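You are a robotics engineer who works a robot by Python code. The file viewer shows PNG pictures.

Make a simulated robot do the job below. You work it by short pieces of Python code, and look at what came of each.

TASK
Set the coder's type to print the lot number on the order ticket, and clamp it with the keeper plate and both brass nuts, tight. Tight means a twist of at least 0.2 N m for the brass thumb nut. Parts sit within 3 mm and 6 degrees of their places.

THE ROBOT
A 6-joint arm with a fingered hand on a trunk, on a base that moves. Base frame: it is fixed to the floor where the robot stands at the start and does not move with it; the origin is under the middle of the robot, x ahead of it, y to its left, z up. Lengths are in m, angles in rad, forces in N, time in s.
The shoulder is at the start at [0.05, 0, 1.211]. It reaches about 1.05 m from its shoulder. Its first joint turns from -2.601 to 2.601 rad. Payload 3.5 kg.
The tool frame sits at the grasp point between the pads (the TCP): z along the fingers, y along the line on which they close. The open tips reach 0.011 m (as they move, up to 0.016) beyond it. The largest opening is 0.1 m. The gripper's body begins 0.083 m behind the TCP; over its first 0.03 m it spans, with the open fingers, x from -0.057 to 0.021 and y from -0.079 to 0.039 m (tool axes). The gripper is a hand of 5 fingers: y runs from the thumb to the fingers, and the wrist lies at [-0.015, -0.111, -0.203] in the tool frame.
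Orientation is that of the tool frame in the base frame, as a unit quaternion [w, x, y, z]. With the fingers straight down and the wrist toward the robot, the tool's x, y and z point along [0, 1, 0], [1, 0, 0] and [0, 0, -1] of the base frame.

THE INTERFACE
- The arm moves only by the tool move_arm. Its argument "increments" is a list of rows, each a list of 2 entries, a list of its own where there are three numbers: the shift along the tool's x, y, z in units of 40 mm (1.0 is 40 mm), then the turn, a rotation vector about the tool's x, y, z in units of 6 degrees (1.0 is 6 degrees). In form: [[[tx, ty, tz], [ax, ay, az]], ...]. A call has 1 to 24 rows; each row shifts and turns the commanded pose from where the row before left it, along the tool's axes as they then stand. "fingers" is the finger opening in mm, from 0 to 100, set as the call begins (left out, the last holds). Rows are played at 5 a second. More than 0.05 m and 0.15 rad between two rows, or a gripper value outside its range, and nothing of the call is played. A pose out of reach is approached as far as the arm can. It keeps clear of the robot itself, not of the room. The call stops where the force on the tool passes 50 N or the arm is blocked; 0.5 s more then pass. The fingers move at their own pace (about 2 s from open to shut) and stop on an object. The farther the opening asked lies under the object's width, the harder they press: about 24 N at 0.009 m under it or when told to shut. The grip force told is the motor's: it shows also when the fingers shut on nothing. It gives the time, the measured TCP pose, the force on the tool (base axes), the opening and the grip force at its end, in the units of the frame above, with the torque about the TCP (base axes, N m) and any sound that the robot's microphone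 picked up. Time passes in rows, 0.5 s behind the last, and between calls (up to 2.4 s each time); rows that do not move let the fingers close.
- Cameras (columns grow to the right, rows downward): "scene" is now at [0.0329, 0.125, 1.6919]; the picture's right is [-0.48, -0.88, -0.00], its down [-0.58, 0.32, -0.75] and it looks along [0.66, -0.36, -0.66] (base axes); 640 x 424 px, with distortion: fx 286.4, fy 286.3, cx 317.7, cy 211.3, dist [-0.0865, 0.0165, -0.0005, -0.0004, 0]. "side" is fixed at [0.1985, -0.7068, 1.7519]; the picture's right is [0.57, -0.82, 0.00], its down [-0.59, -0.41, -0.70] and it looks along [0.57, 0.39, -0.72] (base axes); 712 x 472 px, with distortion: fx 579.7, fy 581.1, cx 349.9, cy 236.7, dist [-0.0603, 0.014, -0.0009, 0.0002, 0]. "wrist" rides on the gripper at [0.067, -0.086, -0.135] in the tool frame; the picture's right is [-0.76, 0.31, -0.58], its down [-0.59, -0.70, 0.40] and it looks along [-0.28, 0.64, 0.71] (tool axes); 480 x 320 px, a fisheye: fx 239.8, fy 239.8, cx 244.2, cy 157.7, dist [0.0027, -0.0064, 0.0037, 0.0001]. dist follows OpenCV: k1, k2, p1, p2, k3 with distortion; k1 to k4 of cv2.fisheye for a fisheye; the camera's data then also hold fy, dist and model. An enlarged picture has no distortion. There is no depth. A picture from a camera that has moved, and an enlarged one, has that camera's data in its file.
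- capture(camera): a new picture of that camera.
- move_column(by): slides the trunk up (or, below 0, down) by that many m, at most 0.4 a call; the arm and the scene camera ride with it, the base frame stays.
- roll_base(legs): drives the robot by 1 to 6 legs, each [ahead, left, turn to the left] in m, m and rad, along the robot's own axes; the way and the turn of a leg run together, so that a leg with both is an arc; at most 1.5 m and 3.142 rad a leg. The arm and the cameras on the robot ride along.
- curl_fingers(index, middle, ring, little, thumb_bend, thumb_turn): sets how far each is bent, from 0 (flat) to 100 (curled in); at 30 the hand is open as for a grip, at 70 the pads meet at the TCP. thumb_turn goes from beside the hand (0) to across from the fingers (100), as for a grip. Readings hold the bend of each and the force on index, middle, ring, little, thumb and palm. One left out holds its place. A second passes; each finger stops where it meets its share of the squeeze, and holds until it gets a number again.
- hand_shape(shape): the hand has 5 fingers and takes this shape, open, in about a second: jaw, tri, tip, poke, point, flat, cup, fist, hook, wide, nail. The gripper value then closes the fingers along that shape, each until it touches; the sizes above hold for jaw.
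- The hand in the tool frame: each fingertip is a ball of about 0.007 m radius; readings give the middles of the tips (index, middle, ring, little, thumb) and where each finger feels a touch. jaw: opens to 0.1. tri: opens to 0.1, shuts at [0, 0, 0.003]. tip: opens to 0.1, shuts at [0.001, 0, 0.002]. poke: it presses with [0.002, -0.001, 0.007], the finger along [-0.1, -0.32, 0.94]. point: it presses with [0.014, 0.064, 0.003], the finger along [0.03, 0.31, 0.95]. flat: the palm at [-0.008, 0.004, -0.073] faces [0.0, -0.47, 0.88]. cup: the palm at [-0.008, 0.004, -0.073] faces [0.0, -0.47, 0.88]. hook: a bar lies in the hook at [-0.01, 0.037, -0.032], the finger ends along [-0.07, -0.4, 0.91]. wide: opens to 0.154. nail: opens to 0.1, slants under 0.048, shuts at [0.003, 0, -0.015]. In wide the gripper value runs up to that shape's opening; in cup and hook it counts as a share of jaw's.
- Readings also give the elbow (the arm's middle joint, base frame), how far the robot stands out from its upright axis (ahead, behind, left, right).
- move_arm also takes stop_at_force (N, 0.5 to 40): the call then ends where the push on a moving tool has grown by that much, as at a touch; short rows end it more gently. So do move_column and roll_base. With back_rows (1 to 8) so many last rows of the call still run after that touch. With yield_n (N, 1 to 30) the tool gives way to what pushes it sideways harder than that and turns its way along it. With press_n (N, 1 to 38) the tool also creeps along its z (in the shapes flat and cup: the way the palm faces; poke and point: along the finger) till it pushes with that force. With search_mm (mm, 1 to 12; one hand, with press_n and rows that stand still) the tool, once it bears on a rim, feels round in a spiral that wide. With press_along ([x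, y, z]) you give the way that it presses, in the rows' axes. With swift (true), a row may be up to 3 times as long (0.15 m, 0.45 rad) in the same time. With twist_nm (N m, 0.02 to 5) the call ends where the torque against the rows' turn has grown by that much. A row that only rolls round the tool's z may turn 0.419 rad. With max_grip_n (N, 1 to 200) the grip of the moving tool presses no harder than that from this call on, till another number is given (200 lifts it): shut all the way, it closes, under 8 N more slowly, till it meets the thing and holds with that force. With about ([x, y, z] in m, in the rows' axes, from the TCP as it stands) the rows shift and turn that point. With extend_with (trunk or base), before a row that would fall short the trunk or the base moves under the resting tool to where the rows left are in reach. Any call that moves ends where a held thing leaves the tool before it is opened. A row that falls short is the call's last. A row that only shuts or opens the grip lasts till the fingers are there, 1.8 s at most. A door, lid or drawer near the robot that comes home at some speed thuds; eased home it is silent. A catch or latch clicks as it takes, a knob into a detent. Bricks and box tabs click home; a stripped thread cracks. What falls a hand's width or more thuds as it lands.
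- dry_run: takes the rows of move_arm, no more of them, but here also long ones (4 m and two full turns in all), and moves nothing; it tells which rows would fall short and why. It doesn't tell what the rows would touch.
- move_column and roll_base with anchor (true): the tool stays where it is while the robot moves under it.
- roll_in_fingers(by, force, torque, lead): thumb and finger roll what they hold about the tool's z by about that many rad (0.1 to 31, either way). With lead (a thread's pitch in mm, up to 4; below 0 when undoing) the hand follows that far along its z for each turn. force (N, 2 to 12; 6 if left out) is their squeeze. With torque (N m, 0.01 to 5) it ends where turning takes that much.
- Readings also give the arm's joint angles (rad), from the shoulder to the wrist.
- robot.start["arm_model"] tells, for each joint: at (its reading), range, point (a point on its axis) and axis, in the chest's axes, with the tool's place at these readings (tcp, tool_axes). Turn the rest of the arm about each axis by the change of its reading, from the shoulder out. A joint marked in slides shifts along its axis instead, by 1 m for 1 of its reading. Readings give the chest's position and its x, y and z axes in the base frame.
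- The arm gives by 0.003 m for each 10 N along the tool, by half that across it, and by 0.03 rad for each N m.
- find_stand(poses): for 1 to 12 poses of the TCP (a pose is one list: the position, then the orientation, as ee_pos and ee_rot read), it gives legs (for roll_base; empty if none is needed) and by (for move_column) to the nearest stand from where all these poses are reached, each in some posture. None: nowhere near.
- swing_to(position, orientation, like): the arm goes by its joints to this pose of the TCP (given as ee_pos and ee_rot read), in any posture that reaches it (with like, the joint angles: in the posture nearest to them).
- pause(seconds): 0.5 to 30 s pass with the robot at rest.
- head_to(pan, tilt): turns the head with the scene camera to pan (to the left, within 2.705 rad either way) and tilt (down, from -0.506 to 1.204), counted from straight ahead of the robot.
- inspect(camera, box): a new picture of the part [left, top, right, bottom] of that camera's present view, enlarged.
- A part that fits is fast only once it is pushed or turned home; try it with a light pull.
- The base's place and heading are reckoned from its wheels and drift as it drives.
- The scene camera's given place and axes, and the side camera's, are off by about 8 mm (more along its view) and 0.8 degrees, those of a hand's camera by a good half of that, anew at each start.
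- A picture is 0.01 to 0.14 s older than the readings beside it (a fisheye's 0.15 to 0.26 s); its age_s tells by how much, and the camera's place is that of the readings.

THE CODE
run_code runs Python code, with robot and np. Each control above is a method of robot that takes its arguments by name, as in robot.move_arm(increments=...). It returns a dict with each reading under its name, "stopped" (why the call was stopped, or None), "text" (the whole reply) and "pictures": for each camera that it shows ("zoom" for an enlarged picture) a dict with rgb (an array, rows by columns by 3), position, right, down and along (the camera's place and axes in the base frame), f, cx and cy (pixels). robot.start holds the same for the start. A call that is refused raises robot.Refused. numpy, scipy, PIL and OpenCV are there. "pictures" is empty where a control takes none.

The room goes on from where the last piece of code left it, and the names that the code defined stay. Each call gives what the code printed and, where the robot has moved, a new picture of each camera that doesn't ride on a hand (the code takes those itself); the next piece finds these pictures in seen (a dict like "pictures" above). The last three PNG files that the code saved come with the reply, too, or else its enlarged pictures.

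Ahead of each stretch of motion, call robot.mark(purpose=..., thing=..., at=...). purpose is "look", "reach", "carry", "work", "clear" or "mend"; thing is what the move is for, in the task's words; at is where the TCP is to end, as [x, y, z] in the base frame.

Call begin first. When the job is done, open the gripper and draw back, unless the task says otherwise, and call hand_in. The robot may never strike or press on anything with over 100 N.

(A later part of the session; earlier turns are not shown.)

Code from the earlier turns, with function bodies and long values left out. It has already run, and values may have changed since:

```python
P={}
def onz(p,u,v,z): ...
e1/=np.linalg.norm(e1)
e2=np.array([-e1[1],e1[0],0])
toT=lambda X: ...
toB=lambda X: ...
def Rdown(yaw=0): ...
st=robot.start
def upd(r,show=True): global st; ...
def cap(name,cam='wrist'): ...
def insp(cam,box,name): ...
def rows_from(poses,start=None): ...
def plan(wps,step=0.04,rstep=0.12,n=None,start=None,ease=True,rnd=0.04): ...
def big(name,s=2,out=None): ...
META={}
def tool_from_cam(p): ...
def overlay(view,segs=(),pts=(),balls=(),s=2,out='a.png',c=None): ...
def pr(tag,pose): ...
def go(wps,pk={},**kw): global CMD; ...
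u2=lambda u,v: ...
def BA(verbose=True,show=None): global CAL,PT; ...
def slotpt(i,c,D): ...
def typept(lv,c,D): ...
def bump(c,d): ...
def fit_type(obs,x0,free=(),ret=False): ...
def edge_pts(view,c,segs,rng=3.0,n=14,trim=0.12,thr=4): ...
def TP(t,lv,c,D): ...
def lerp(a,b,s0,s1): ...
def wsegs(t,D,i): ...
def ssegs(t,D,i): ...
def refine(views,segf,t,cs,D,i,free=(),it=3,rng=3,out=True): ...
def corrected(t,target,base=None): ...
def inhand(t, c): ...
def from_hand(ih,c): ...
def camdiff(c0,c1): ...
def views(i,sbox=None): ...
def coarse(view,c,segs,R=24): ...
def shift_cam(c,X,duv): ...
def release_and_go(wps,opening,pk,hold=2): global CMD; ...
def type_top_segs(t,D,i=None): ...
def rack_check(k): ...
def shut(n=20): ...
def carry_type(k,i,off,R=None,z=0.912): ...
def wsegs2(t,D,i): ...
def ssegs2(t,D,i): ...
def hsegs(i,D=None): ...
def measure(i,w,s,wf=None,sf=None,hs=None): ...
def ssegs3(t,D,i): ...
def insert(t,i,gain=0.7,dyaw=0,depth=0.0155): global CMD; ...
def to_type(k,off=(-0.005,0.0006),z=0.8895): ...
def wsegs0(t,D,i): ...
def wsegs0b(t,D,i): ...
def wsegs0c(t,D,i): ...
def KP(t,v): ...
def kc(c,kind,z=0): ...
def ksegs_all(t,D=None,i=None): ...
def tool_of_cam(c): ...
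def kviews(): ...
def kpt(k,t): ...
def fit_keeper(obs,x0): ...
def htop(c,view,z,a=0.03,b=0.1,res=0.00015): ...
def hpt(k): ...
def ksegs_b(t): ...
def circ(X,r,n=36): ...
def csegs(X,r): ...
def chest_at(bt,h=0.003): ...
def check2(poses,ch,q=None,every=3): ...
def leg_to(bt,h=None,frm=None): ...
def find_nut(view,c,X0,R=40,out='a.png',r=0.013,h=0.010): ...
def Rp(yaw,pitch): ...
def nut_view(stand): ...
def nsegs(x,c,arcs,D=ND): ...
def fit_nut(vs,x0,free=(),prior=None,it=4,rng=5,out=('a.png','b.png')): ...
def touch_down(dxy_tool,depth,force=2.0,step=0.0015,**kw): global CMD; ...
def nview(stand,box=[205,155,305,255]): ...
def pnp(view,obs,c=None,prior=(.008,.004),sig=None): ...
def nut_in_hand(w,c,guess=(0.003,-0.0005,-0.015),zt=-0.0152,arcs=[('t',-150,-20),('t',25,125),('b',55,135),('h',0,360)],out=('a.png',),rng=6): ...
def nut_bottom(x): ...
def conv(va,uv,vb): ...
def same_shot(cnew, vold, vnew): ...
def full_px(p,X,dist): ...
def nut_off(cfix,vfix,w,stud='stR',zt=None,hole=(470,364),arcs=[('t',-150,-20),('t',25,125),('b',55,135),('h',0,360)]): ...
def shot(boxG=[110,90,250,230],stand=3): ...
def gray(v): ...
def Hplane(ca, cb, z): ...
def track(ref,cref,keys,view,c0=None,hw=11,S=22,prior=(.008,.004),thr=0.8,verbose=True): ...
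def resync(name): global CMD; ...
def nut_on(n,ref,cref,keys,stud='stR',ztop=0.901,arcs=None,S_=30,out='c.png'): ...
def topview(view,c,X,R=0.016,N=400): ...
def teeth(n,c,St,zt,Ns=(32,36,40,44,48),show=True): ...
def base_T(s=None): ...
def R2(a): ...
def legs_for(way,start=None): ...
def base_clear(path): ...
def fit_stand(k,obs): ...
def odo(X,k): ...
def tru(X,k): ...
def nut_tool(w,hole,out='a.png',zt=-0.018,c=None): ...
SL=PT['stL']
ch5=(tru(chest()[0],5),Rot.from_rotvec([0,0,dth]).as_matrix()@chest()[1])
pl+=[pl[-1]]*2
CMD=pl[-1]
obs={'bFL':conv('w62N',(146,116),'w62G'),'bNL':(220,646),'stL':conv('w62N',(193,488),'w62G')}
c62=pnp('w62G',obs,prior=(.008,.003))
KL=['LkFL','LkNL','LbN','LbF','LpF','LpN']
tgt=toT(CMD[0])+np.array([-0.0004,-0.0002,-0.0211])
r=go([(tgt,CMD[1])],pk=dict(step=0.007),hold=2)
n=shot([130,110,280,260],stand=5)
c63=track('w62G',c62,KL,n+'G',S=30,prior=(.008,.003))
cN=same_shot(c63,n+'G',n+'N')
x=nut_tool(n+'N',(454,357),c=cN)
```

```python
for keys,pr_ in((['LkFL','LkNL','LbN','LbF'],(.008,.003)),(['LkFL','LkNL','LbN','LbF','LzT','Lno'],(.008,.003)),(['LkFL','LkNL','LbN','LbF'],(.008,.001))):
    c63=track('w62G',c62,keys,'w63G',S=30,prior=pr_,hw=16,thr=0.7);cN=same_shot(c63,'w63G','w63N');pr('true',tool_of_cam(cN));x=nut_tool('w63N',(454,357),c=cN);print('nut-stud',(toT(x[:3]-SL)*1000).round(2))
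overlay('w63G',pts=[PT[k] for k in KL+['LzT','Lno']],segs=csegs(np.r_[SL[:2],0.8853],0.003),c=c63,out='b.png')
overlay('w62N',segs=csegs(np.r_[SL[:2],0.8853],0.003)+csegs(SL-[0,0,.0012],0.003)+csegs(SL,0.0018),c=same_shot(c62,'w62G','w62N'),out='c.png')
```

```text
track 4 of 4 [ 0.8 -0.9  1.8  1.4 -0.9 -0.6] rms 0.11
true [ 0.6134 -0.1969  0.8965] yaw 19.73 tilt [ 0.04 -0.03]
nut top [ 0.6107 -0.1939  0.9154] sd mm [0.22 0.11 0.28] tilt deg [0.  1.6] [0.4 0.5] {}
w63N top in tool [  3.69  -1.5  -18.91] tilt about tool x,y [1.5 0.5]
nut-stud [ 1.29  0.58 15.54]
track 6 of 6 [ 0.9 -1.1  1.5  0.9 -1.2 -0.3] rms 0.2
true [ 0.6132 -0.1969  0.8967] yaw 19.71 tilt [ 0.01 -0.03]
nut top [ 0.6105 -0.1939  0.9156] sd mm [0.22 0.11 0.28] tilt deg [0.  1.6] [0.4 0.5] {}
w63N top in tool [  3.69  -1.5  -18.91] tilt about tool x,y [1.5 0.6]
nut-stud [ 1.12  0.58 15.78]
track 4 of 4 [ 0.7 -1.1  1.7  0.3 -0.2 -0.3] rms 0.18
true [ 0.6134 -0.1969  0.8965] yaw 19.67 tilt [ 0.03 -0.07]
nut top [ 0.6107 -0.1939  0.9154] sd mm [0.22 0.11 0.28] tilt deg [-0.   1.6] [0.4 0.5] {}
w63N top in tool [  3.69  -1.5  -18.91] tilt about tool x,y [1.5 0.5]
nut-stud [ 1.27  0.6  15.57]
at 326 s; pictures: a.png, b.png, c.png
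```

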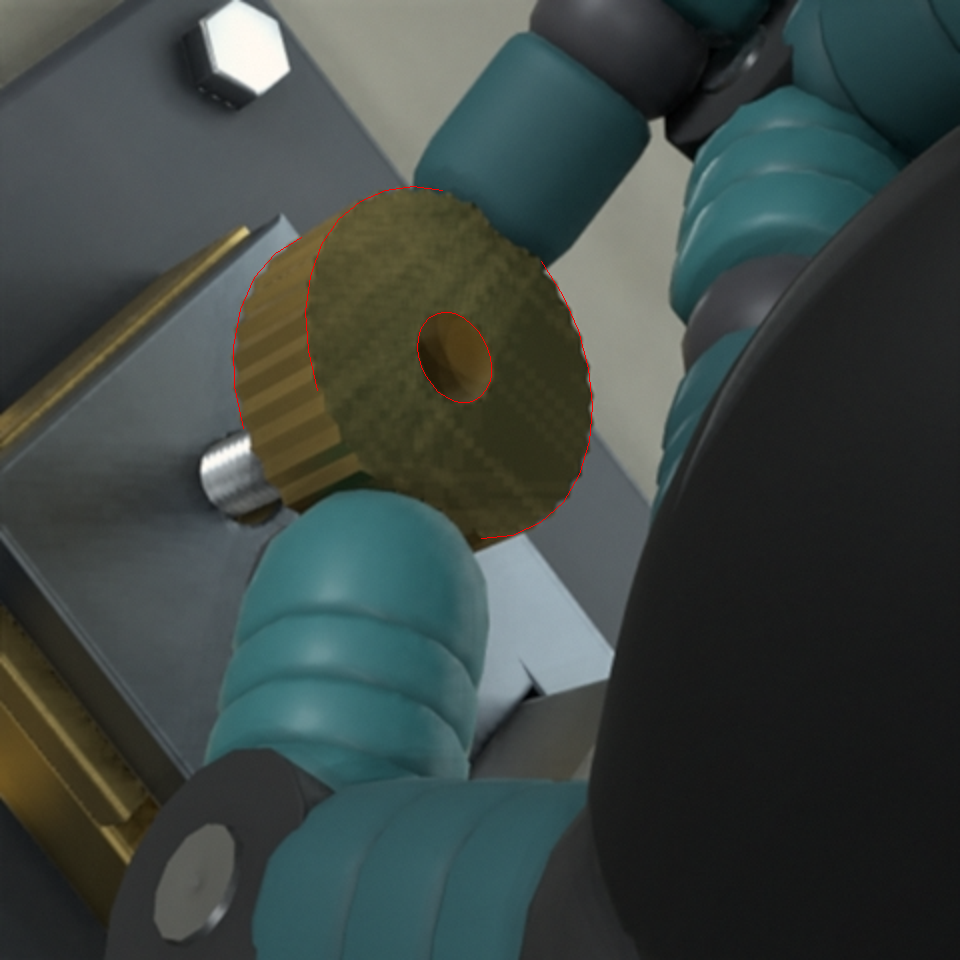

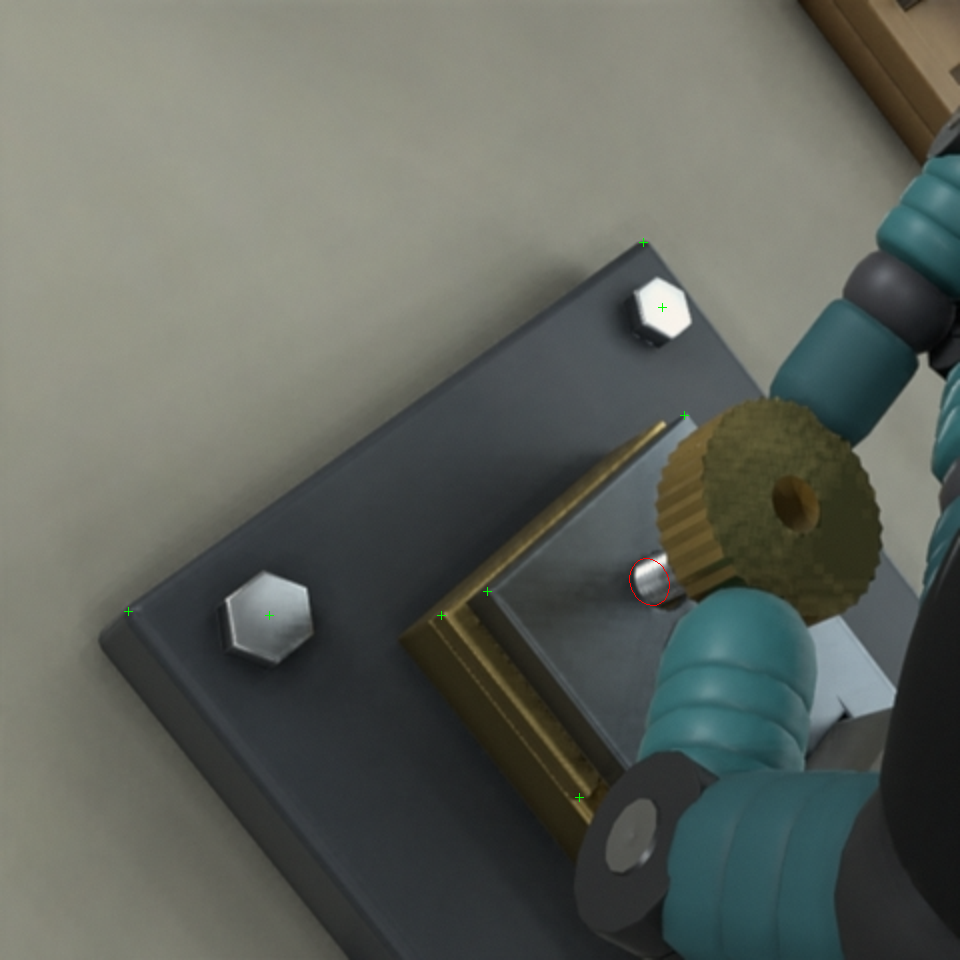

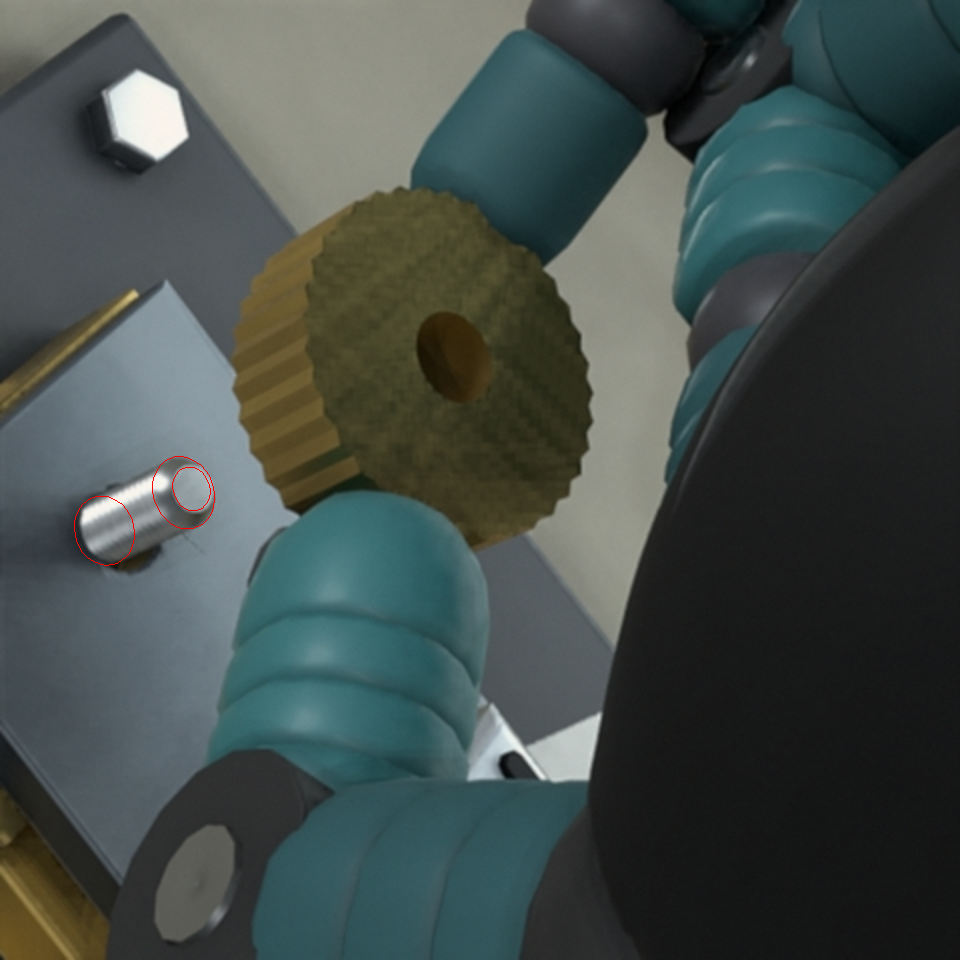

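```python
d=CMD[1].T@(-0.0010*e1-0.0005*e2)
r=touch_down(d[:2],0.0165,force=1.8,step=0.0011);print(r['fingertips'])
n=shot([130,110,280,260],stand=5)
KL2=['LkFL','LkNL','LbN','LbF','LzT','Lno']
c64=track('w63G',c63,KL2,n+'G',S=30,prior=(.008,.003),hw=14,thr=0.7);cN=same_shot(c64,n+'G',n+'N');pr('true',tool_of_cam(cN));x=nut_tool(n+'N',(456,357),c=cN,out='c.png');print('nut-stud',(toT(x[:3]-SL)*1000).round(2))
```

```text
t 328.8 T [ 0.6403 -0.2018  0.8852] yaw 20.71 tilt [0.16 0.04] F [-0.1 -2.   0.1] Tq [0.03  0.005 0.   ] open 0.0206 grip 3.6 stop stopped in row 14: the force on the tool changed by as much as was asked; the commanded pose now lies on the row's line, as far along as the tool got
sank mm 12.5 [2.9, 0.0, 0.0, 0.0, 4.4, 0.1] [[0.0042, 0.0121, -0.0143], None, None, None, [0.003, -0.0144, -0.0136]]
[[0.0028, 0.0168, -0.0133], [-0.008, -0.0148, -0.0421], [-0.0227, -0.0179, -0.0492], [-0.0318, -0.0166, -0.0558], [0.003, -0.0197, -0.0137]]
w64
track 5 of 6 [ 0.1 -1.3  3.2  0.5  1.5  1.3] rms 0.59
true [ 0.6131 -0.1974  0.8829] yaw 19.75 tilt [0.2  0.13]
nut top [ 0.6101 -0.1947  0.9012] sd mm [0.24 0.11 0.29] tilt deg [0.7 0.5] [0.4 0.5] {}
w64N top in tool [  3.56  -1.81 -18.29] tilt about tool x,y [0.2 0.8]
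nut-stud [ 0.7  -0.22  1.35]
at 329 s; pictures: scene, side, a.png, b.png, c.png
```

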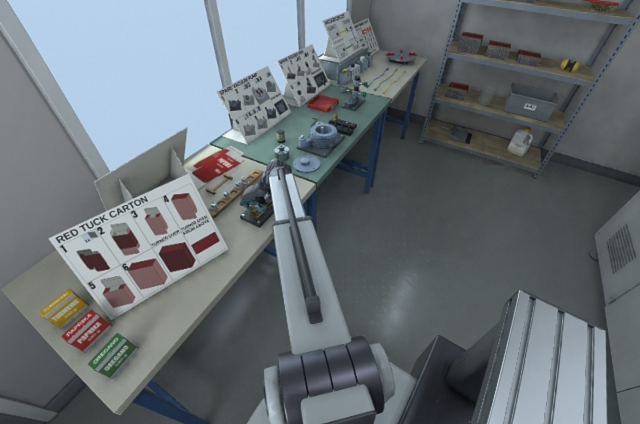

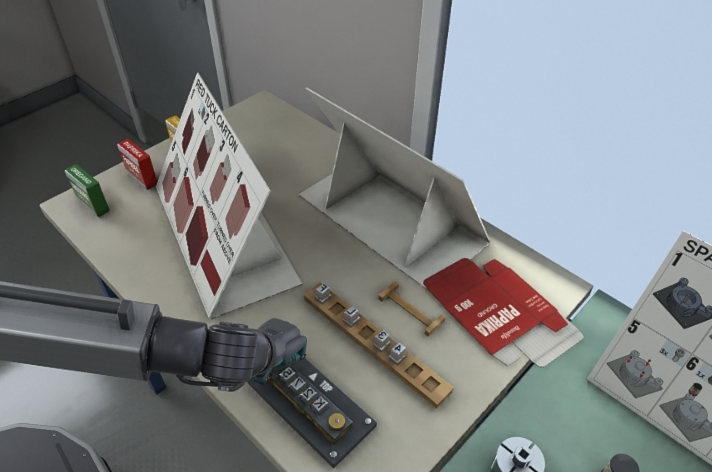

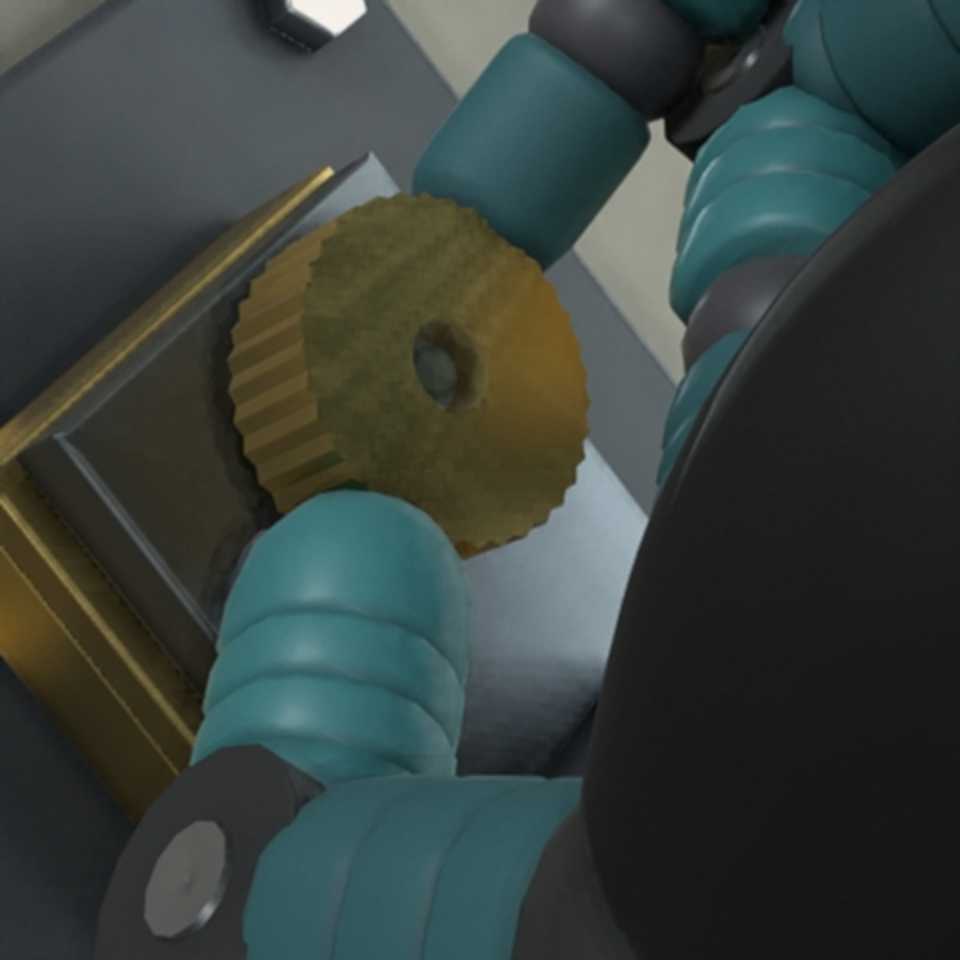

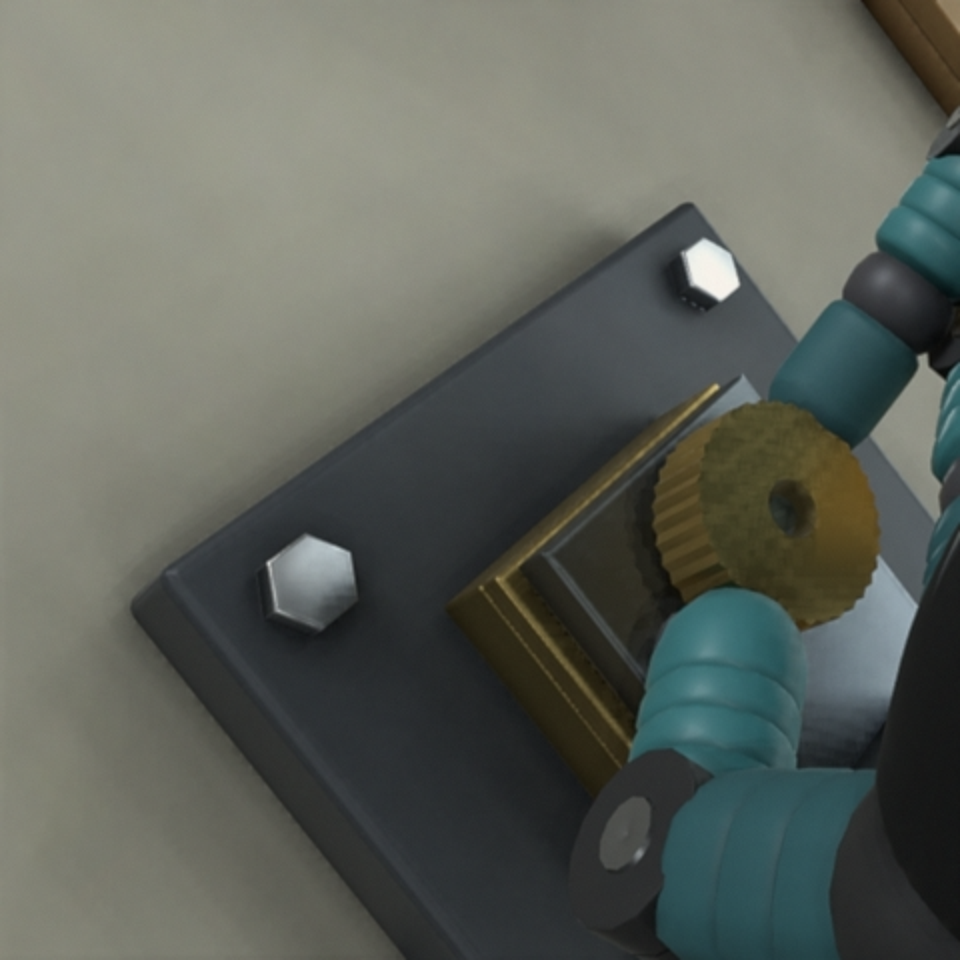

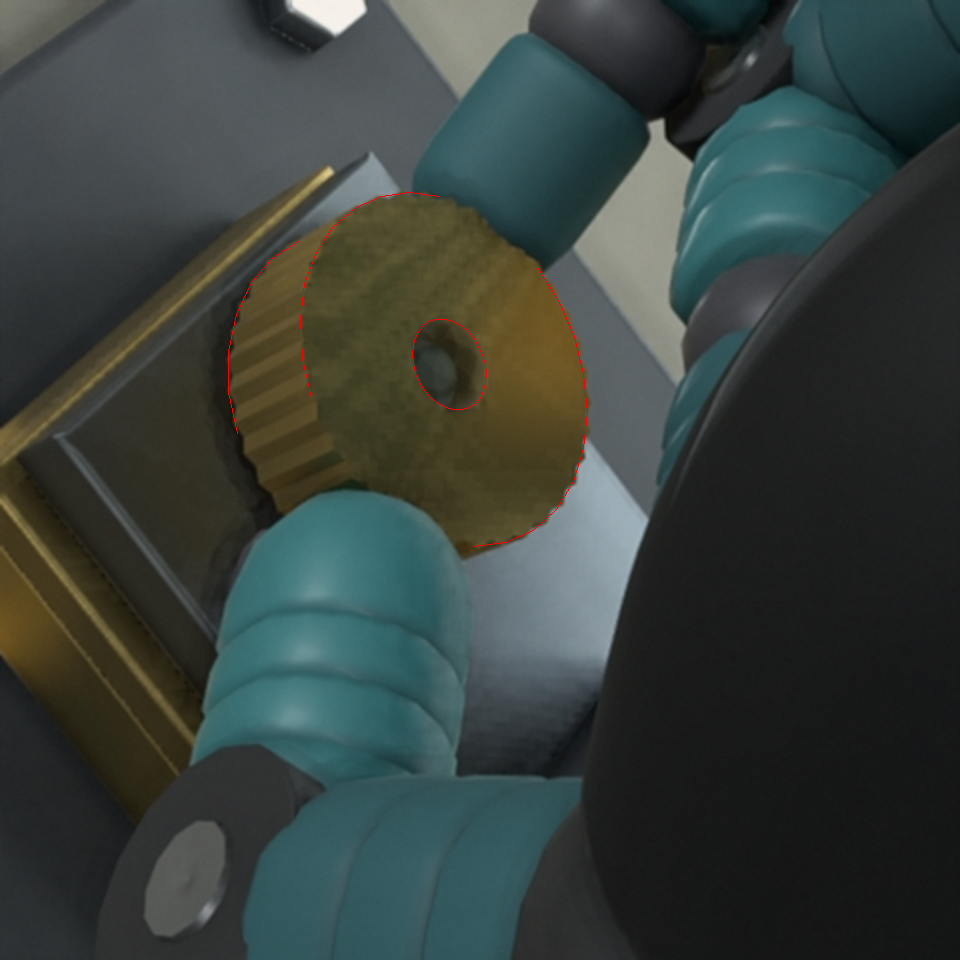

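```python
robot.mark(purpose='work',thing='left brass nut',at=[float(st['ee_pos'][0]),float(st['ee_pos'][1]),0.882])
r=upd(robot.roll_in_fingers(by=14,force=7,lead=1.0));print(r['text'])
n=shot([130,110,280,260],stand=5)
def nutL(n,ref,cref,ztop,keys=KL2,S_=30):
    cG=track(ref,cref,keys,n+'G',S=S_,prior=(.008,.003),hw=14,thr=0.7);cN=same_shot(cG,n+'G',n+'N');p,R=tool_of_cam(cN);pr('true',(p,R));print('stud in tool',(R.T@(SL-p)*1000).round(1))
    yaw=np.degrees(np.arctan2(R[:,1]@e2,R[:,1]@e1));arcs=[('t',-150+yaw,-35+yaw),('t',25+yaw,135+yaw),('b',55+yaw,135+yaw)]
    z=max(np.arange(ztop-0.003,ztop+0.0031,0.0005),key=lambda z:len(edge_pts(n+'N',cN,nsegs(np.r_[SL[:2],z,0,0],cN,arcs),rng=1.5,n=4,trim=0.125,thr=4)))
    x,D=fit_nut([(n+'N',cN,arcs)],np.r_[SL[:2],z,0,0],prior=np.array([.00003,.00003,.01,.0005,.0005]),rng=4,out=('c.png',))
    print('nut top z %.4f, in tool %.1f'%(x[2],(R.T@(x[:3]-p))[2]*1000));return cG,x
c65,x65=nutL(n,'w64G',c64,0.899);_,x64=nutL('w64','w63G',c63,0.901)
big(n+'N',out='a.png')
```

```text
t 384.2 T [ 0.6421 -0.2018  0.8823] yaw 21.12 tilt [-0.06 -0.1 ] F [ 0.7 -0.2  0.3] Tq [ 0.03   0.005 -0.01 ] open 0.028 grip 0.0 stop None
time_s: 384.2
ee_pos: [0.5991, -0.3068, 0.8823]
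ee_rot: [0.0, 0.633, 0.774, -0.001]
ft_force: [0.7, -0.3, 0.3]
wrist_torque: [0.03, 0.0, -0.01]
opening: 0.028
gripper_force: 0.0
shape: nail
bend: [71.0, 90.0, 92.0, 95.0, 47.0, 100.0]
finger forces: [0.0, 0.1, 0.1, 0.0, 0.1, 0.0]
fingertips: [[0.0076, 0.0208, -0.0146], [-0.0094, -0.011, -0.032], [-0.0241, -0.0154, -0.0392], [-0.0329, -0.0151, -0.0481], [-0.0016, -0.0212, -0.0147]]
joint angles: [0.742, 1.391, 0.0, 0.223, 0.637, -1.201, -1.372]
elbow: [0.4363, -0.2594, 1.1045]
trunk travel left (down, up): [-0.706, 0.004]
robot x, y, heading: [0.0664, 0.2504, -0.249]
stands out: [0.708, 0.322, 0.32, 0.527]
chest position: [0.0656, 0.2494, 1.2112]
chest axes: [[0.9689, -0.2473, 0.0007], [0.2473, 0.9689, 0.0004], [-0.0008, -0.0002, 1.0]]
head pan, tilt: [-0.951, 0.798]
fingers rolled: 13.98
strokes: 28
w65
track 4 of 6 [ 0.7 -1.1  3.8  2.2  0.5 -1. ] rms 0.18
true [ 0.6131 -0.1969  0.8805] yaw 20.27 tilt [-0.14 -0.13]
stud in tool [  3.5  -2.7 -19.3]
nut top [ 0.6094 -0.1945  0.8992] sd mm [0.03 0.03 0.08] tilt deg [0. 0.] [0. 0.] {}
nut top z 0.8992, in tool -18.7
track 5 of 6 [ 0.1 -1.3  3.2  0.5  1.5  1.3] rms 0.59
true [ 0.6131 -0.1974  0.8829] yaw 19.75 tilt [0.2  0.13]
stud in tool [  4.   -2.4 -16.9]
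nut top [ 0.6094 -0.1945  0.9021] sd mm [0.03 0.03 0.08] tilt deg [0. 0.] [0. 0.] {}
nut top z 0.9021, in tool -19.2
at 384 s; pictures: scene, side, b.png, c.png, a.png
```

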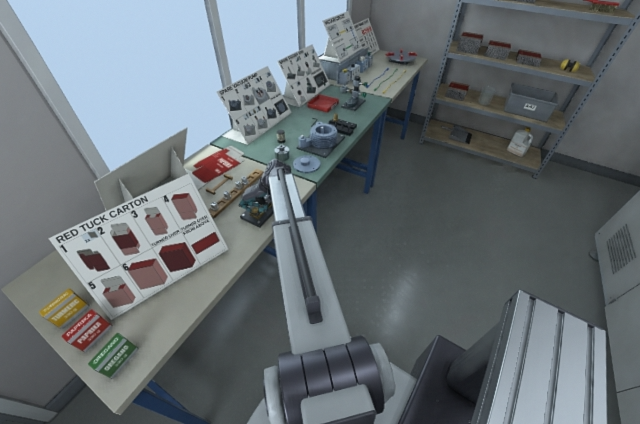

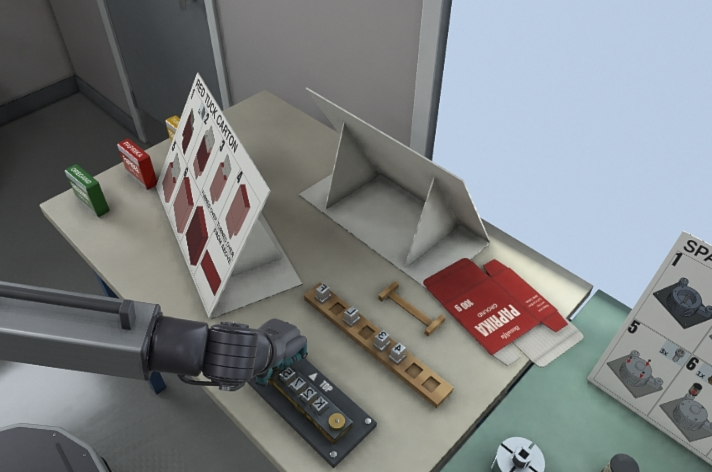

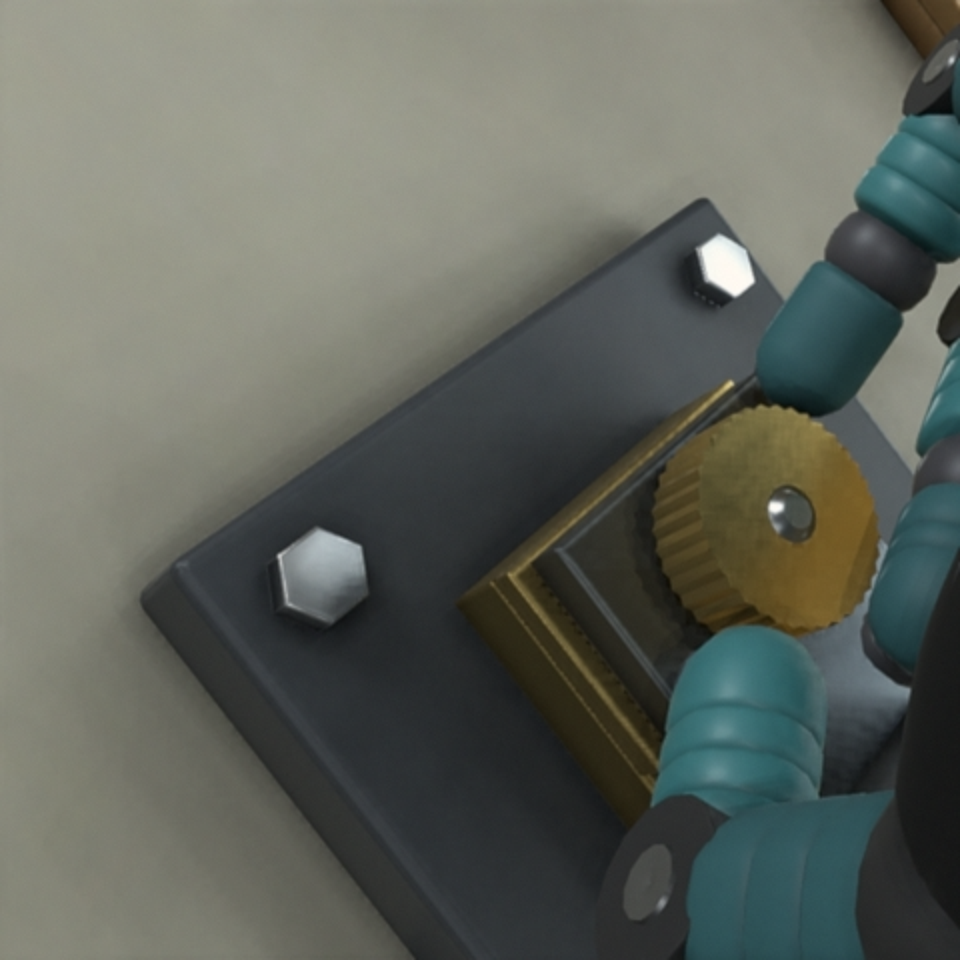

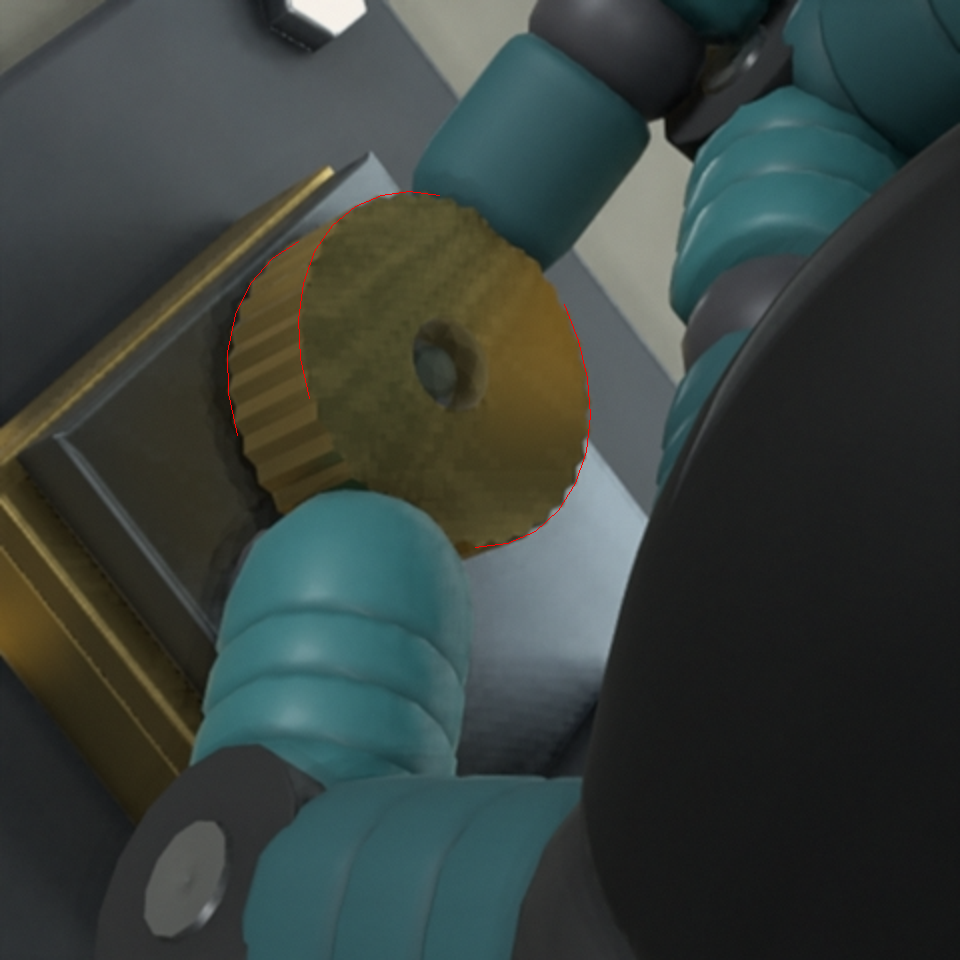

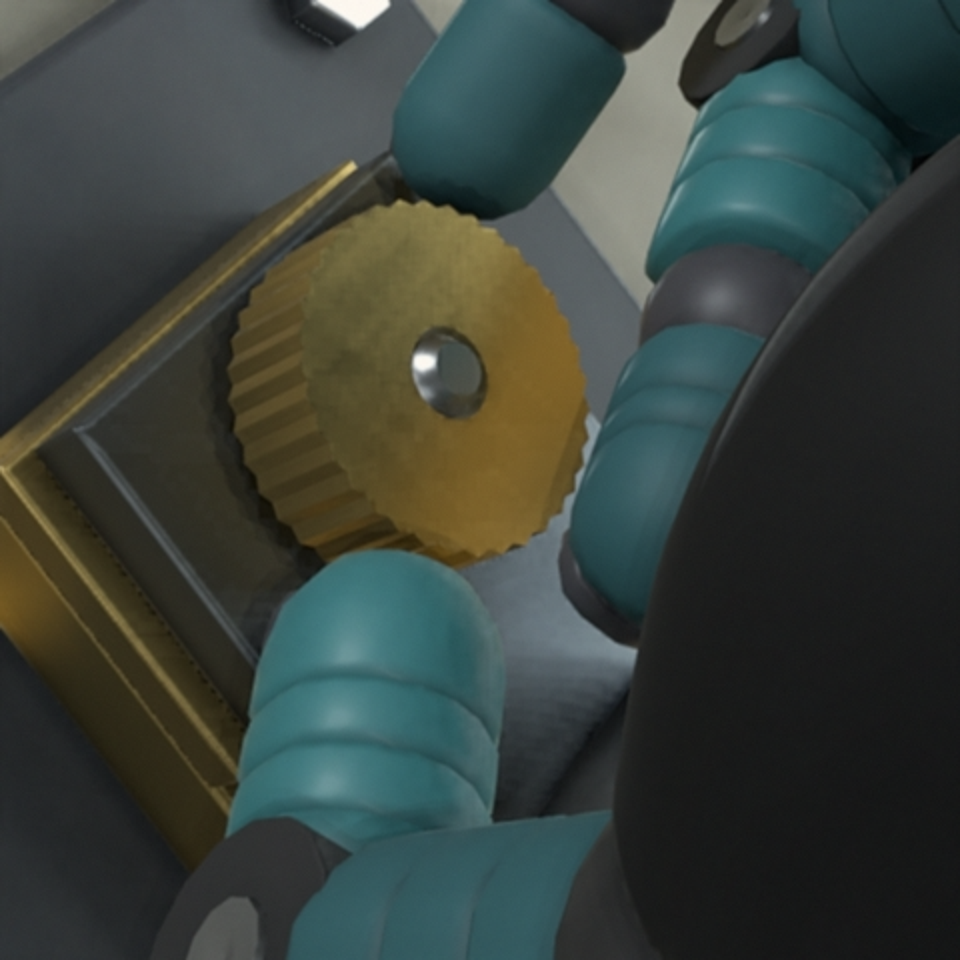

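```python
r=upd(robot.roll_in_fingers(by=8,force=9,lead=0.3));print(r['text'])
n=shot([130,110,280,260],stand=5)
c66,x66=nutL(n,'w65G',c65,0.898)
big(n+'N',out='a.png')
```

```text
t 442.0 T [ 0.6403 -0.2029  0.8908] yaw 10.97 tilt [-0.12  0.64] F [ 0.4 -0.3  0.3] Tq [0.018 0.013 0.01 ] open 0.0 grip 24.3 stop the grip shut on nothing
time_s: 442.0
ee_pos: [0.5971, -0.3076, 0.8908]
ee_rot: [-0.004, 0.699, 0.715, 0.004]
ft_force: [0.3, -0.4, 0.3]
mean force: [-0.31, -0.08, 0.01]
wrist_torque: [0.02, 0.01, 0.01]
opening: 0.0
gripper_force: 24.3
shape: nail
bend: [80.0, 100.0, 100.0, 100.0, 98.0, 100.0]
finger forces: [0.0, 0.0, 0.0, 0.0, 0.1, 0.1]
fingertips: [[0.0051, 0.0022, -0.0181], [-0.0076, -0.0157, -0.0491], [-0.0227, -0.0184, -0.0544], [-0.0323, -0.017, -0.0634], [0.0012, -0.0062, -0.0174]]
joint angles: [0.737, 1.398, 0.0, 0.206, 0.613, -1.11, -1.203]
elbow: [0.4302, -0.2455, 1.1086]
trunk travel left (down, up): [-0.706, 0.004]
robot x, y, heading: [0.0664, 0.2503, -0.249]
stands out: [0.699, 0.322, 0.32, 0.511]
chest position: [0.0656, 0.2494, 1.2112]
chest axes: [[0.9689, -0.2474, 0.0007], [0.2474, 0.9689, 0.0003], [-0.0008, -0.0001, 1.0]]
head pan, tilt: [-0.951, 0.798]
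fingers rolled: 6.615
strokes: 16
stopped: the grip shut on nothing
w66
track 4 of 6 [ 1.1 -2.3  2.3 -1.6 -1.9 -2.1] rms 1.11
true [ 0.6113 -0.1986  0.8906] yaw 10.05 tilt [-0.31  0.65]
stud in tool [ 4.5 -1.2 -9.2]
nut top [ 0.6094 -0.1945  0.8987] sd mm [0.03 0.05 0.11] tilt deg [0. 0.] [0. 0.] {}
nut top z 0.8987, in tool -8.0
at 442 s; pictures: scene, side, b.png, c.png, a.png
```

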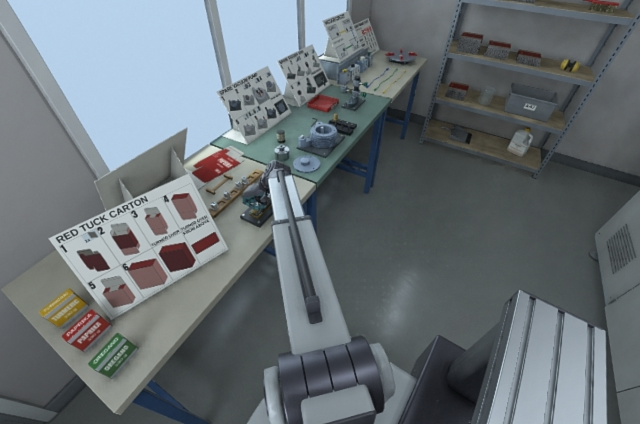

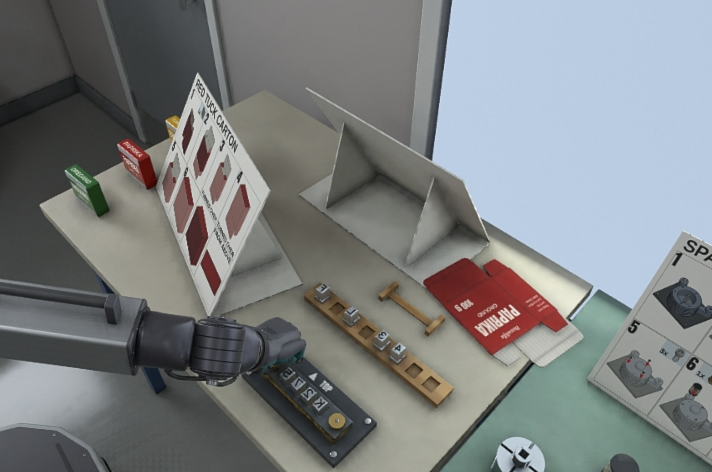

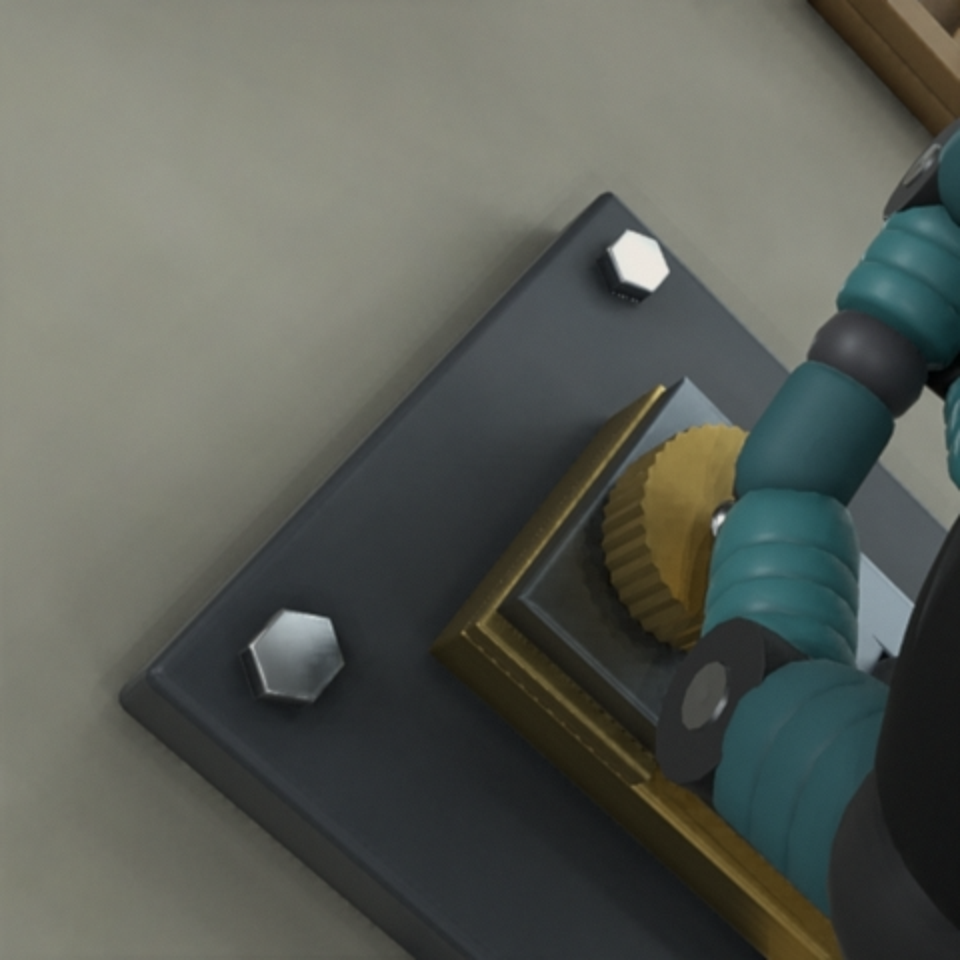

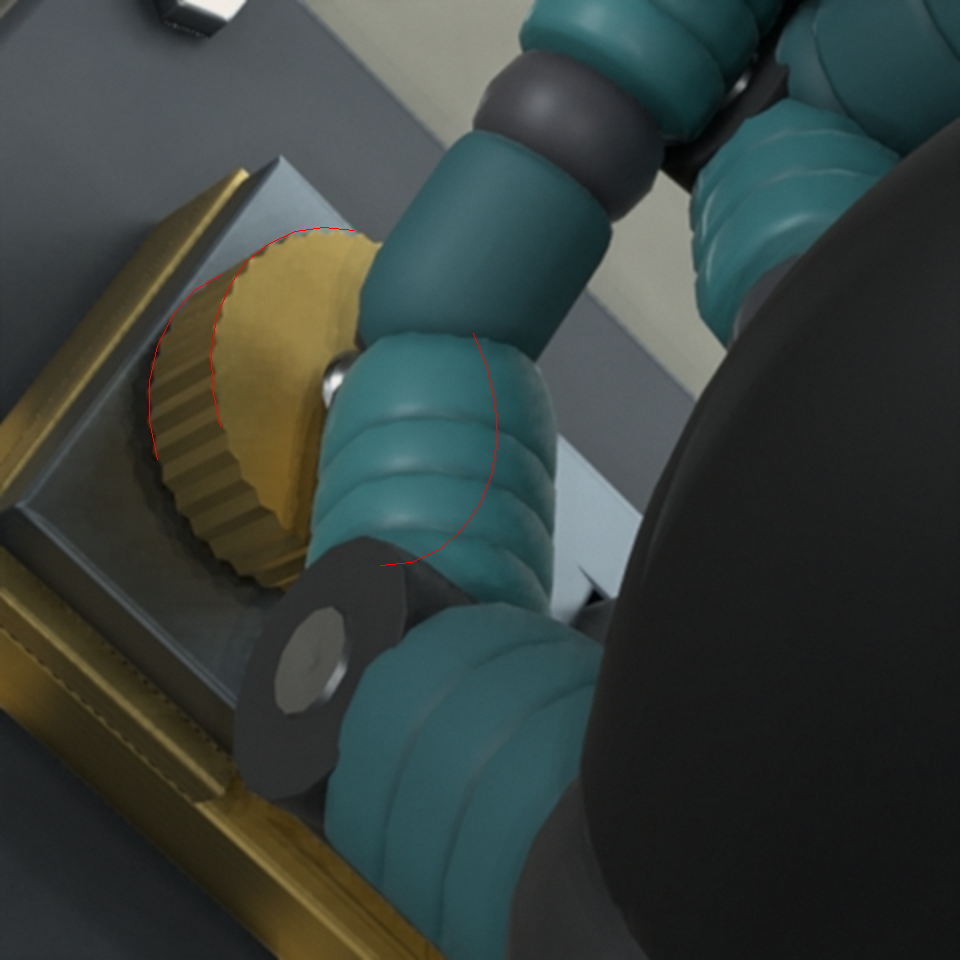

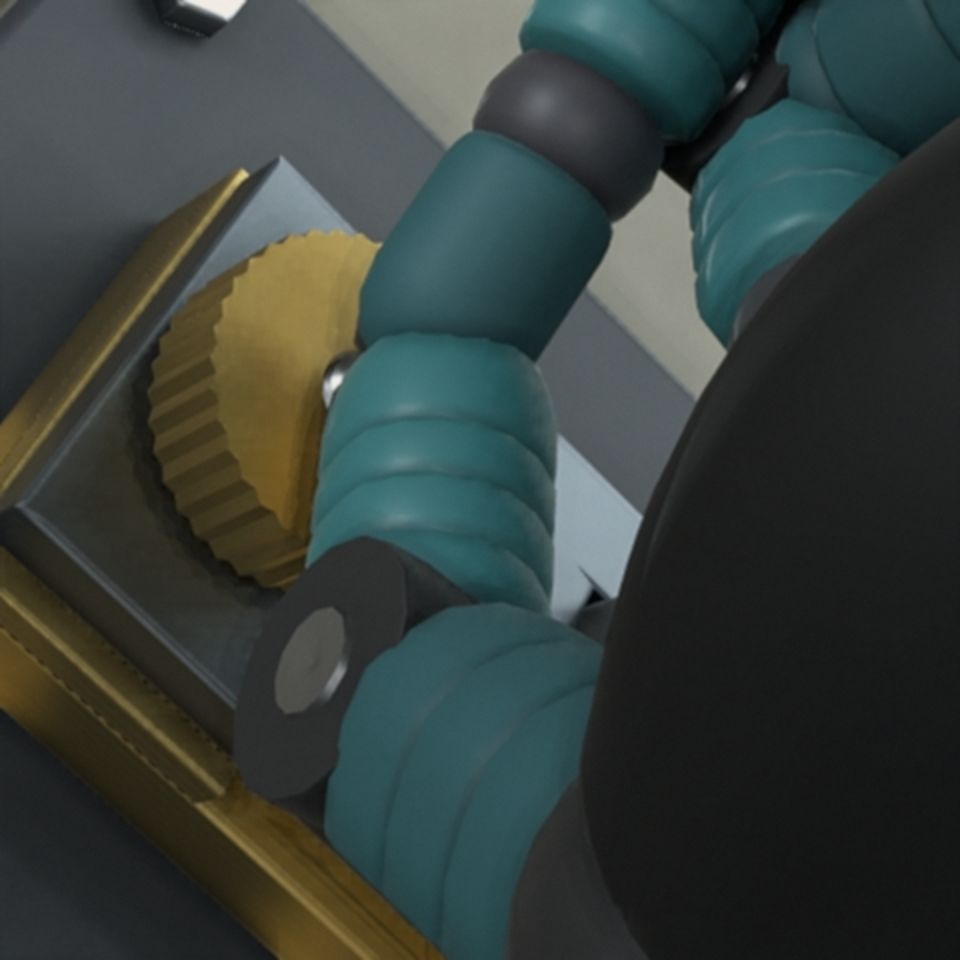

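```python
cap('tmp');resync('tmp');pr('CMD',CMD)
So=toB([0.6378,-0.199,0]);R1=Rdown(np.radians(33));tp=So-R1@np.array([0.0034,-0.0012,0]);tp[2]=0.8822
robot.mark(purpose='mend',thing='left brass nut',at=[float(v) for v in tp])
up=[(CMD[0]+[0,0,0.002],CMD[1])]
pl=up+plan([(toT(tp)+[0,0,0.0095],Rdown(np.radians(29))),(toT(tp),R1)],start=up[0],step=0.003,rstep=0.08,rnd=0.002);pl+=[pl[-1]]*2
check2([(tru(p,5),R_) for p,R_ in pl],ch5,every=30);print(len(pl))
r=upd(robot.move_arm(increments=rows_from(pl,CMD),fingers=36,max_grip_n=20));CMD=pl[-1];print(r['stopped'],r['finger forces'],r['fingertips'])
n=shot([130,110,280,260],stand=5)
c67,x67=nutL(n,'w65G',c65,0.898)
x=nut_tool(n+'N',(449,378),c=same_shot(c67,n+'G',n+'N'),zt=-0.0165,out='c.png')
big(n+'N',out='a.png')
```

```text
CMD [ 0.6393 -0.2029  0.8909] yaw 10.98 tilt [-0.16  0.71]
0 [ 0.6083 -0.199   0.8929] [ 0.743  1.402 -0.     0.206  0.617 -1.127 -1.223] 
12 [ 0.6097 -0.1973  0.8822] [ 0.751  1.397 -0.     0.247  0.658 -1.344 -1.561] 
clearance [((0.126, 12), ('idx', 'tuck')), ((0.13, 6), ('palm', 'tuck')), ((0.164, 0), ('wrist', 'tuck')), ((0.167, 12), ('lit', 'tuck')), ((0.172, 0), ('cam', 'tuck'))]
13
t 444.7 T [ 0.6411 -0.2021  0.8821] yaw 33.09 tilt [0.15 0.06] F [-0.1  0.3  0.7] Tq [-0.003  0.02   0.03 ] open 0.0359 grip 0.1 stop None
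None [0.0, 0.0, 0.0, 0.0, 0.0, 0.0] [[0.0023, 0.0245, -0.0142], [-0.0097, -0.0125, -0.0325], [-0.0237, -0.017, -0.0405], [-0.033, -0.0159, -0.0484], [0.0027, -0.0256, -0.0153]]
w67
track 3 of 6 [ 0.5 -1.2  4.1 -1.4  1.4  0.4] rms 1.04
true [ 0.6128 -0.1971  0.8811] yaw 32.02 tilt [0.08 0.05]
stud in tool [  4.   -1.4 -18.7]
nut top [ 0.6094 -0.1943  0.8982] sd mm [0.04 0.05 0.09] tilt deg [0. 0.] [0. 0.] {}
nut top z 0.8982, in tool -17.1
nut top [ 0.6052 -0.1953  0.9037] sd mm [0.31 0.08 0.37] tilt deg [-11.1   4. ] [0.4 0.6] {}
w67N top in tool [  5.58  -5.43 -22.62] tilt about tool x,y [ 9.3 -7.2]
at 445 s; pictures: scene, side, b.png, c.png, a.png
```

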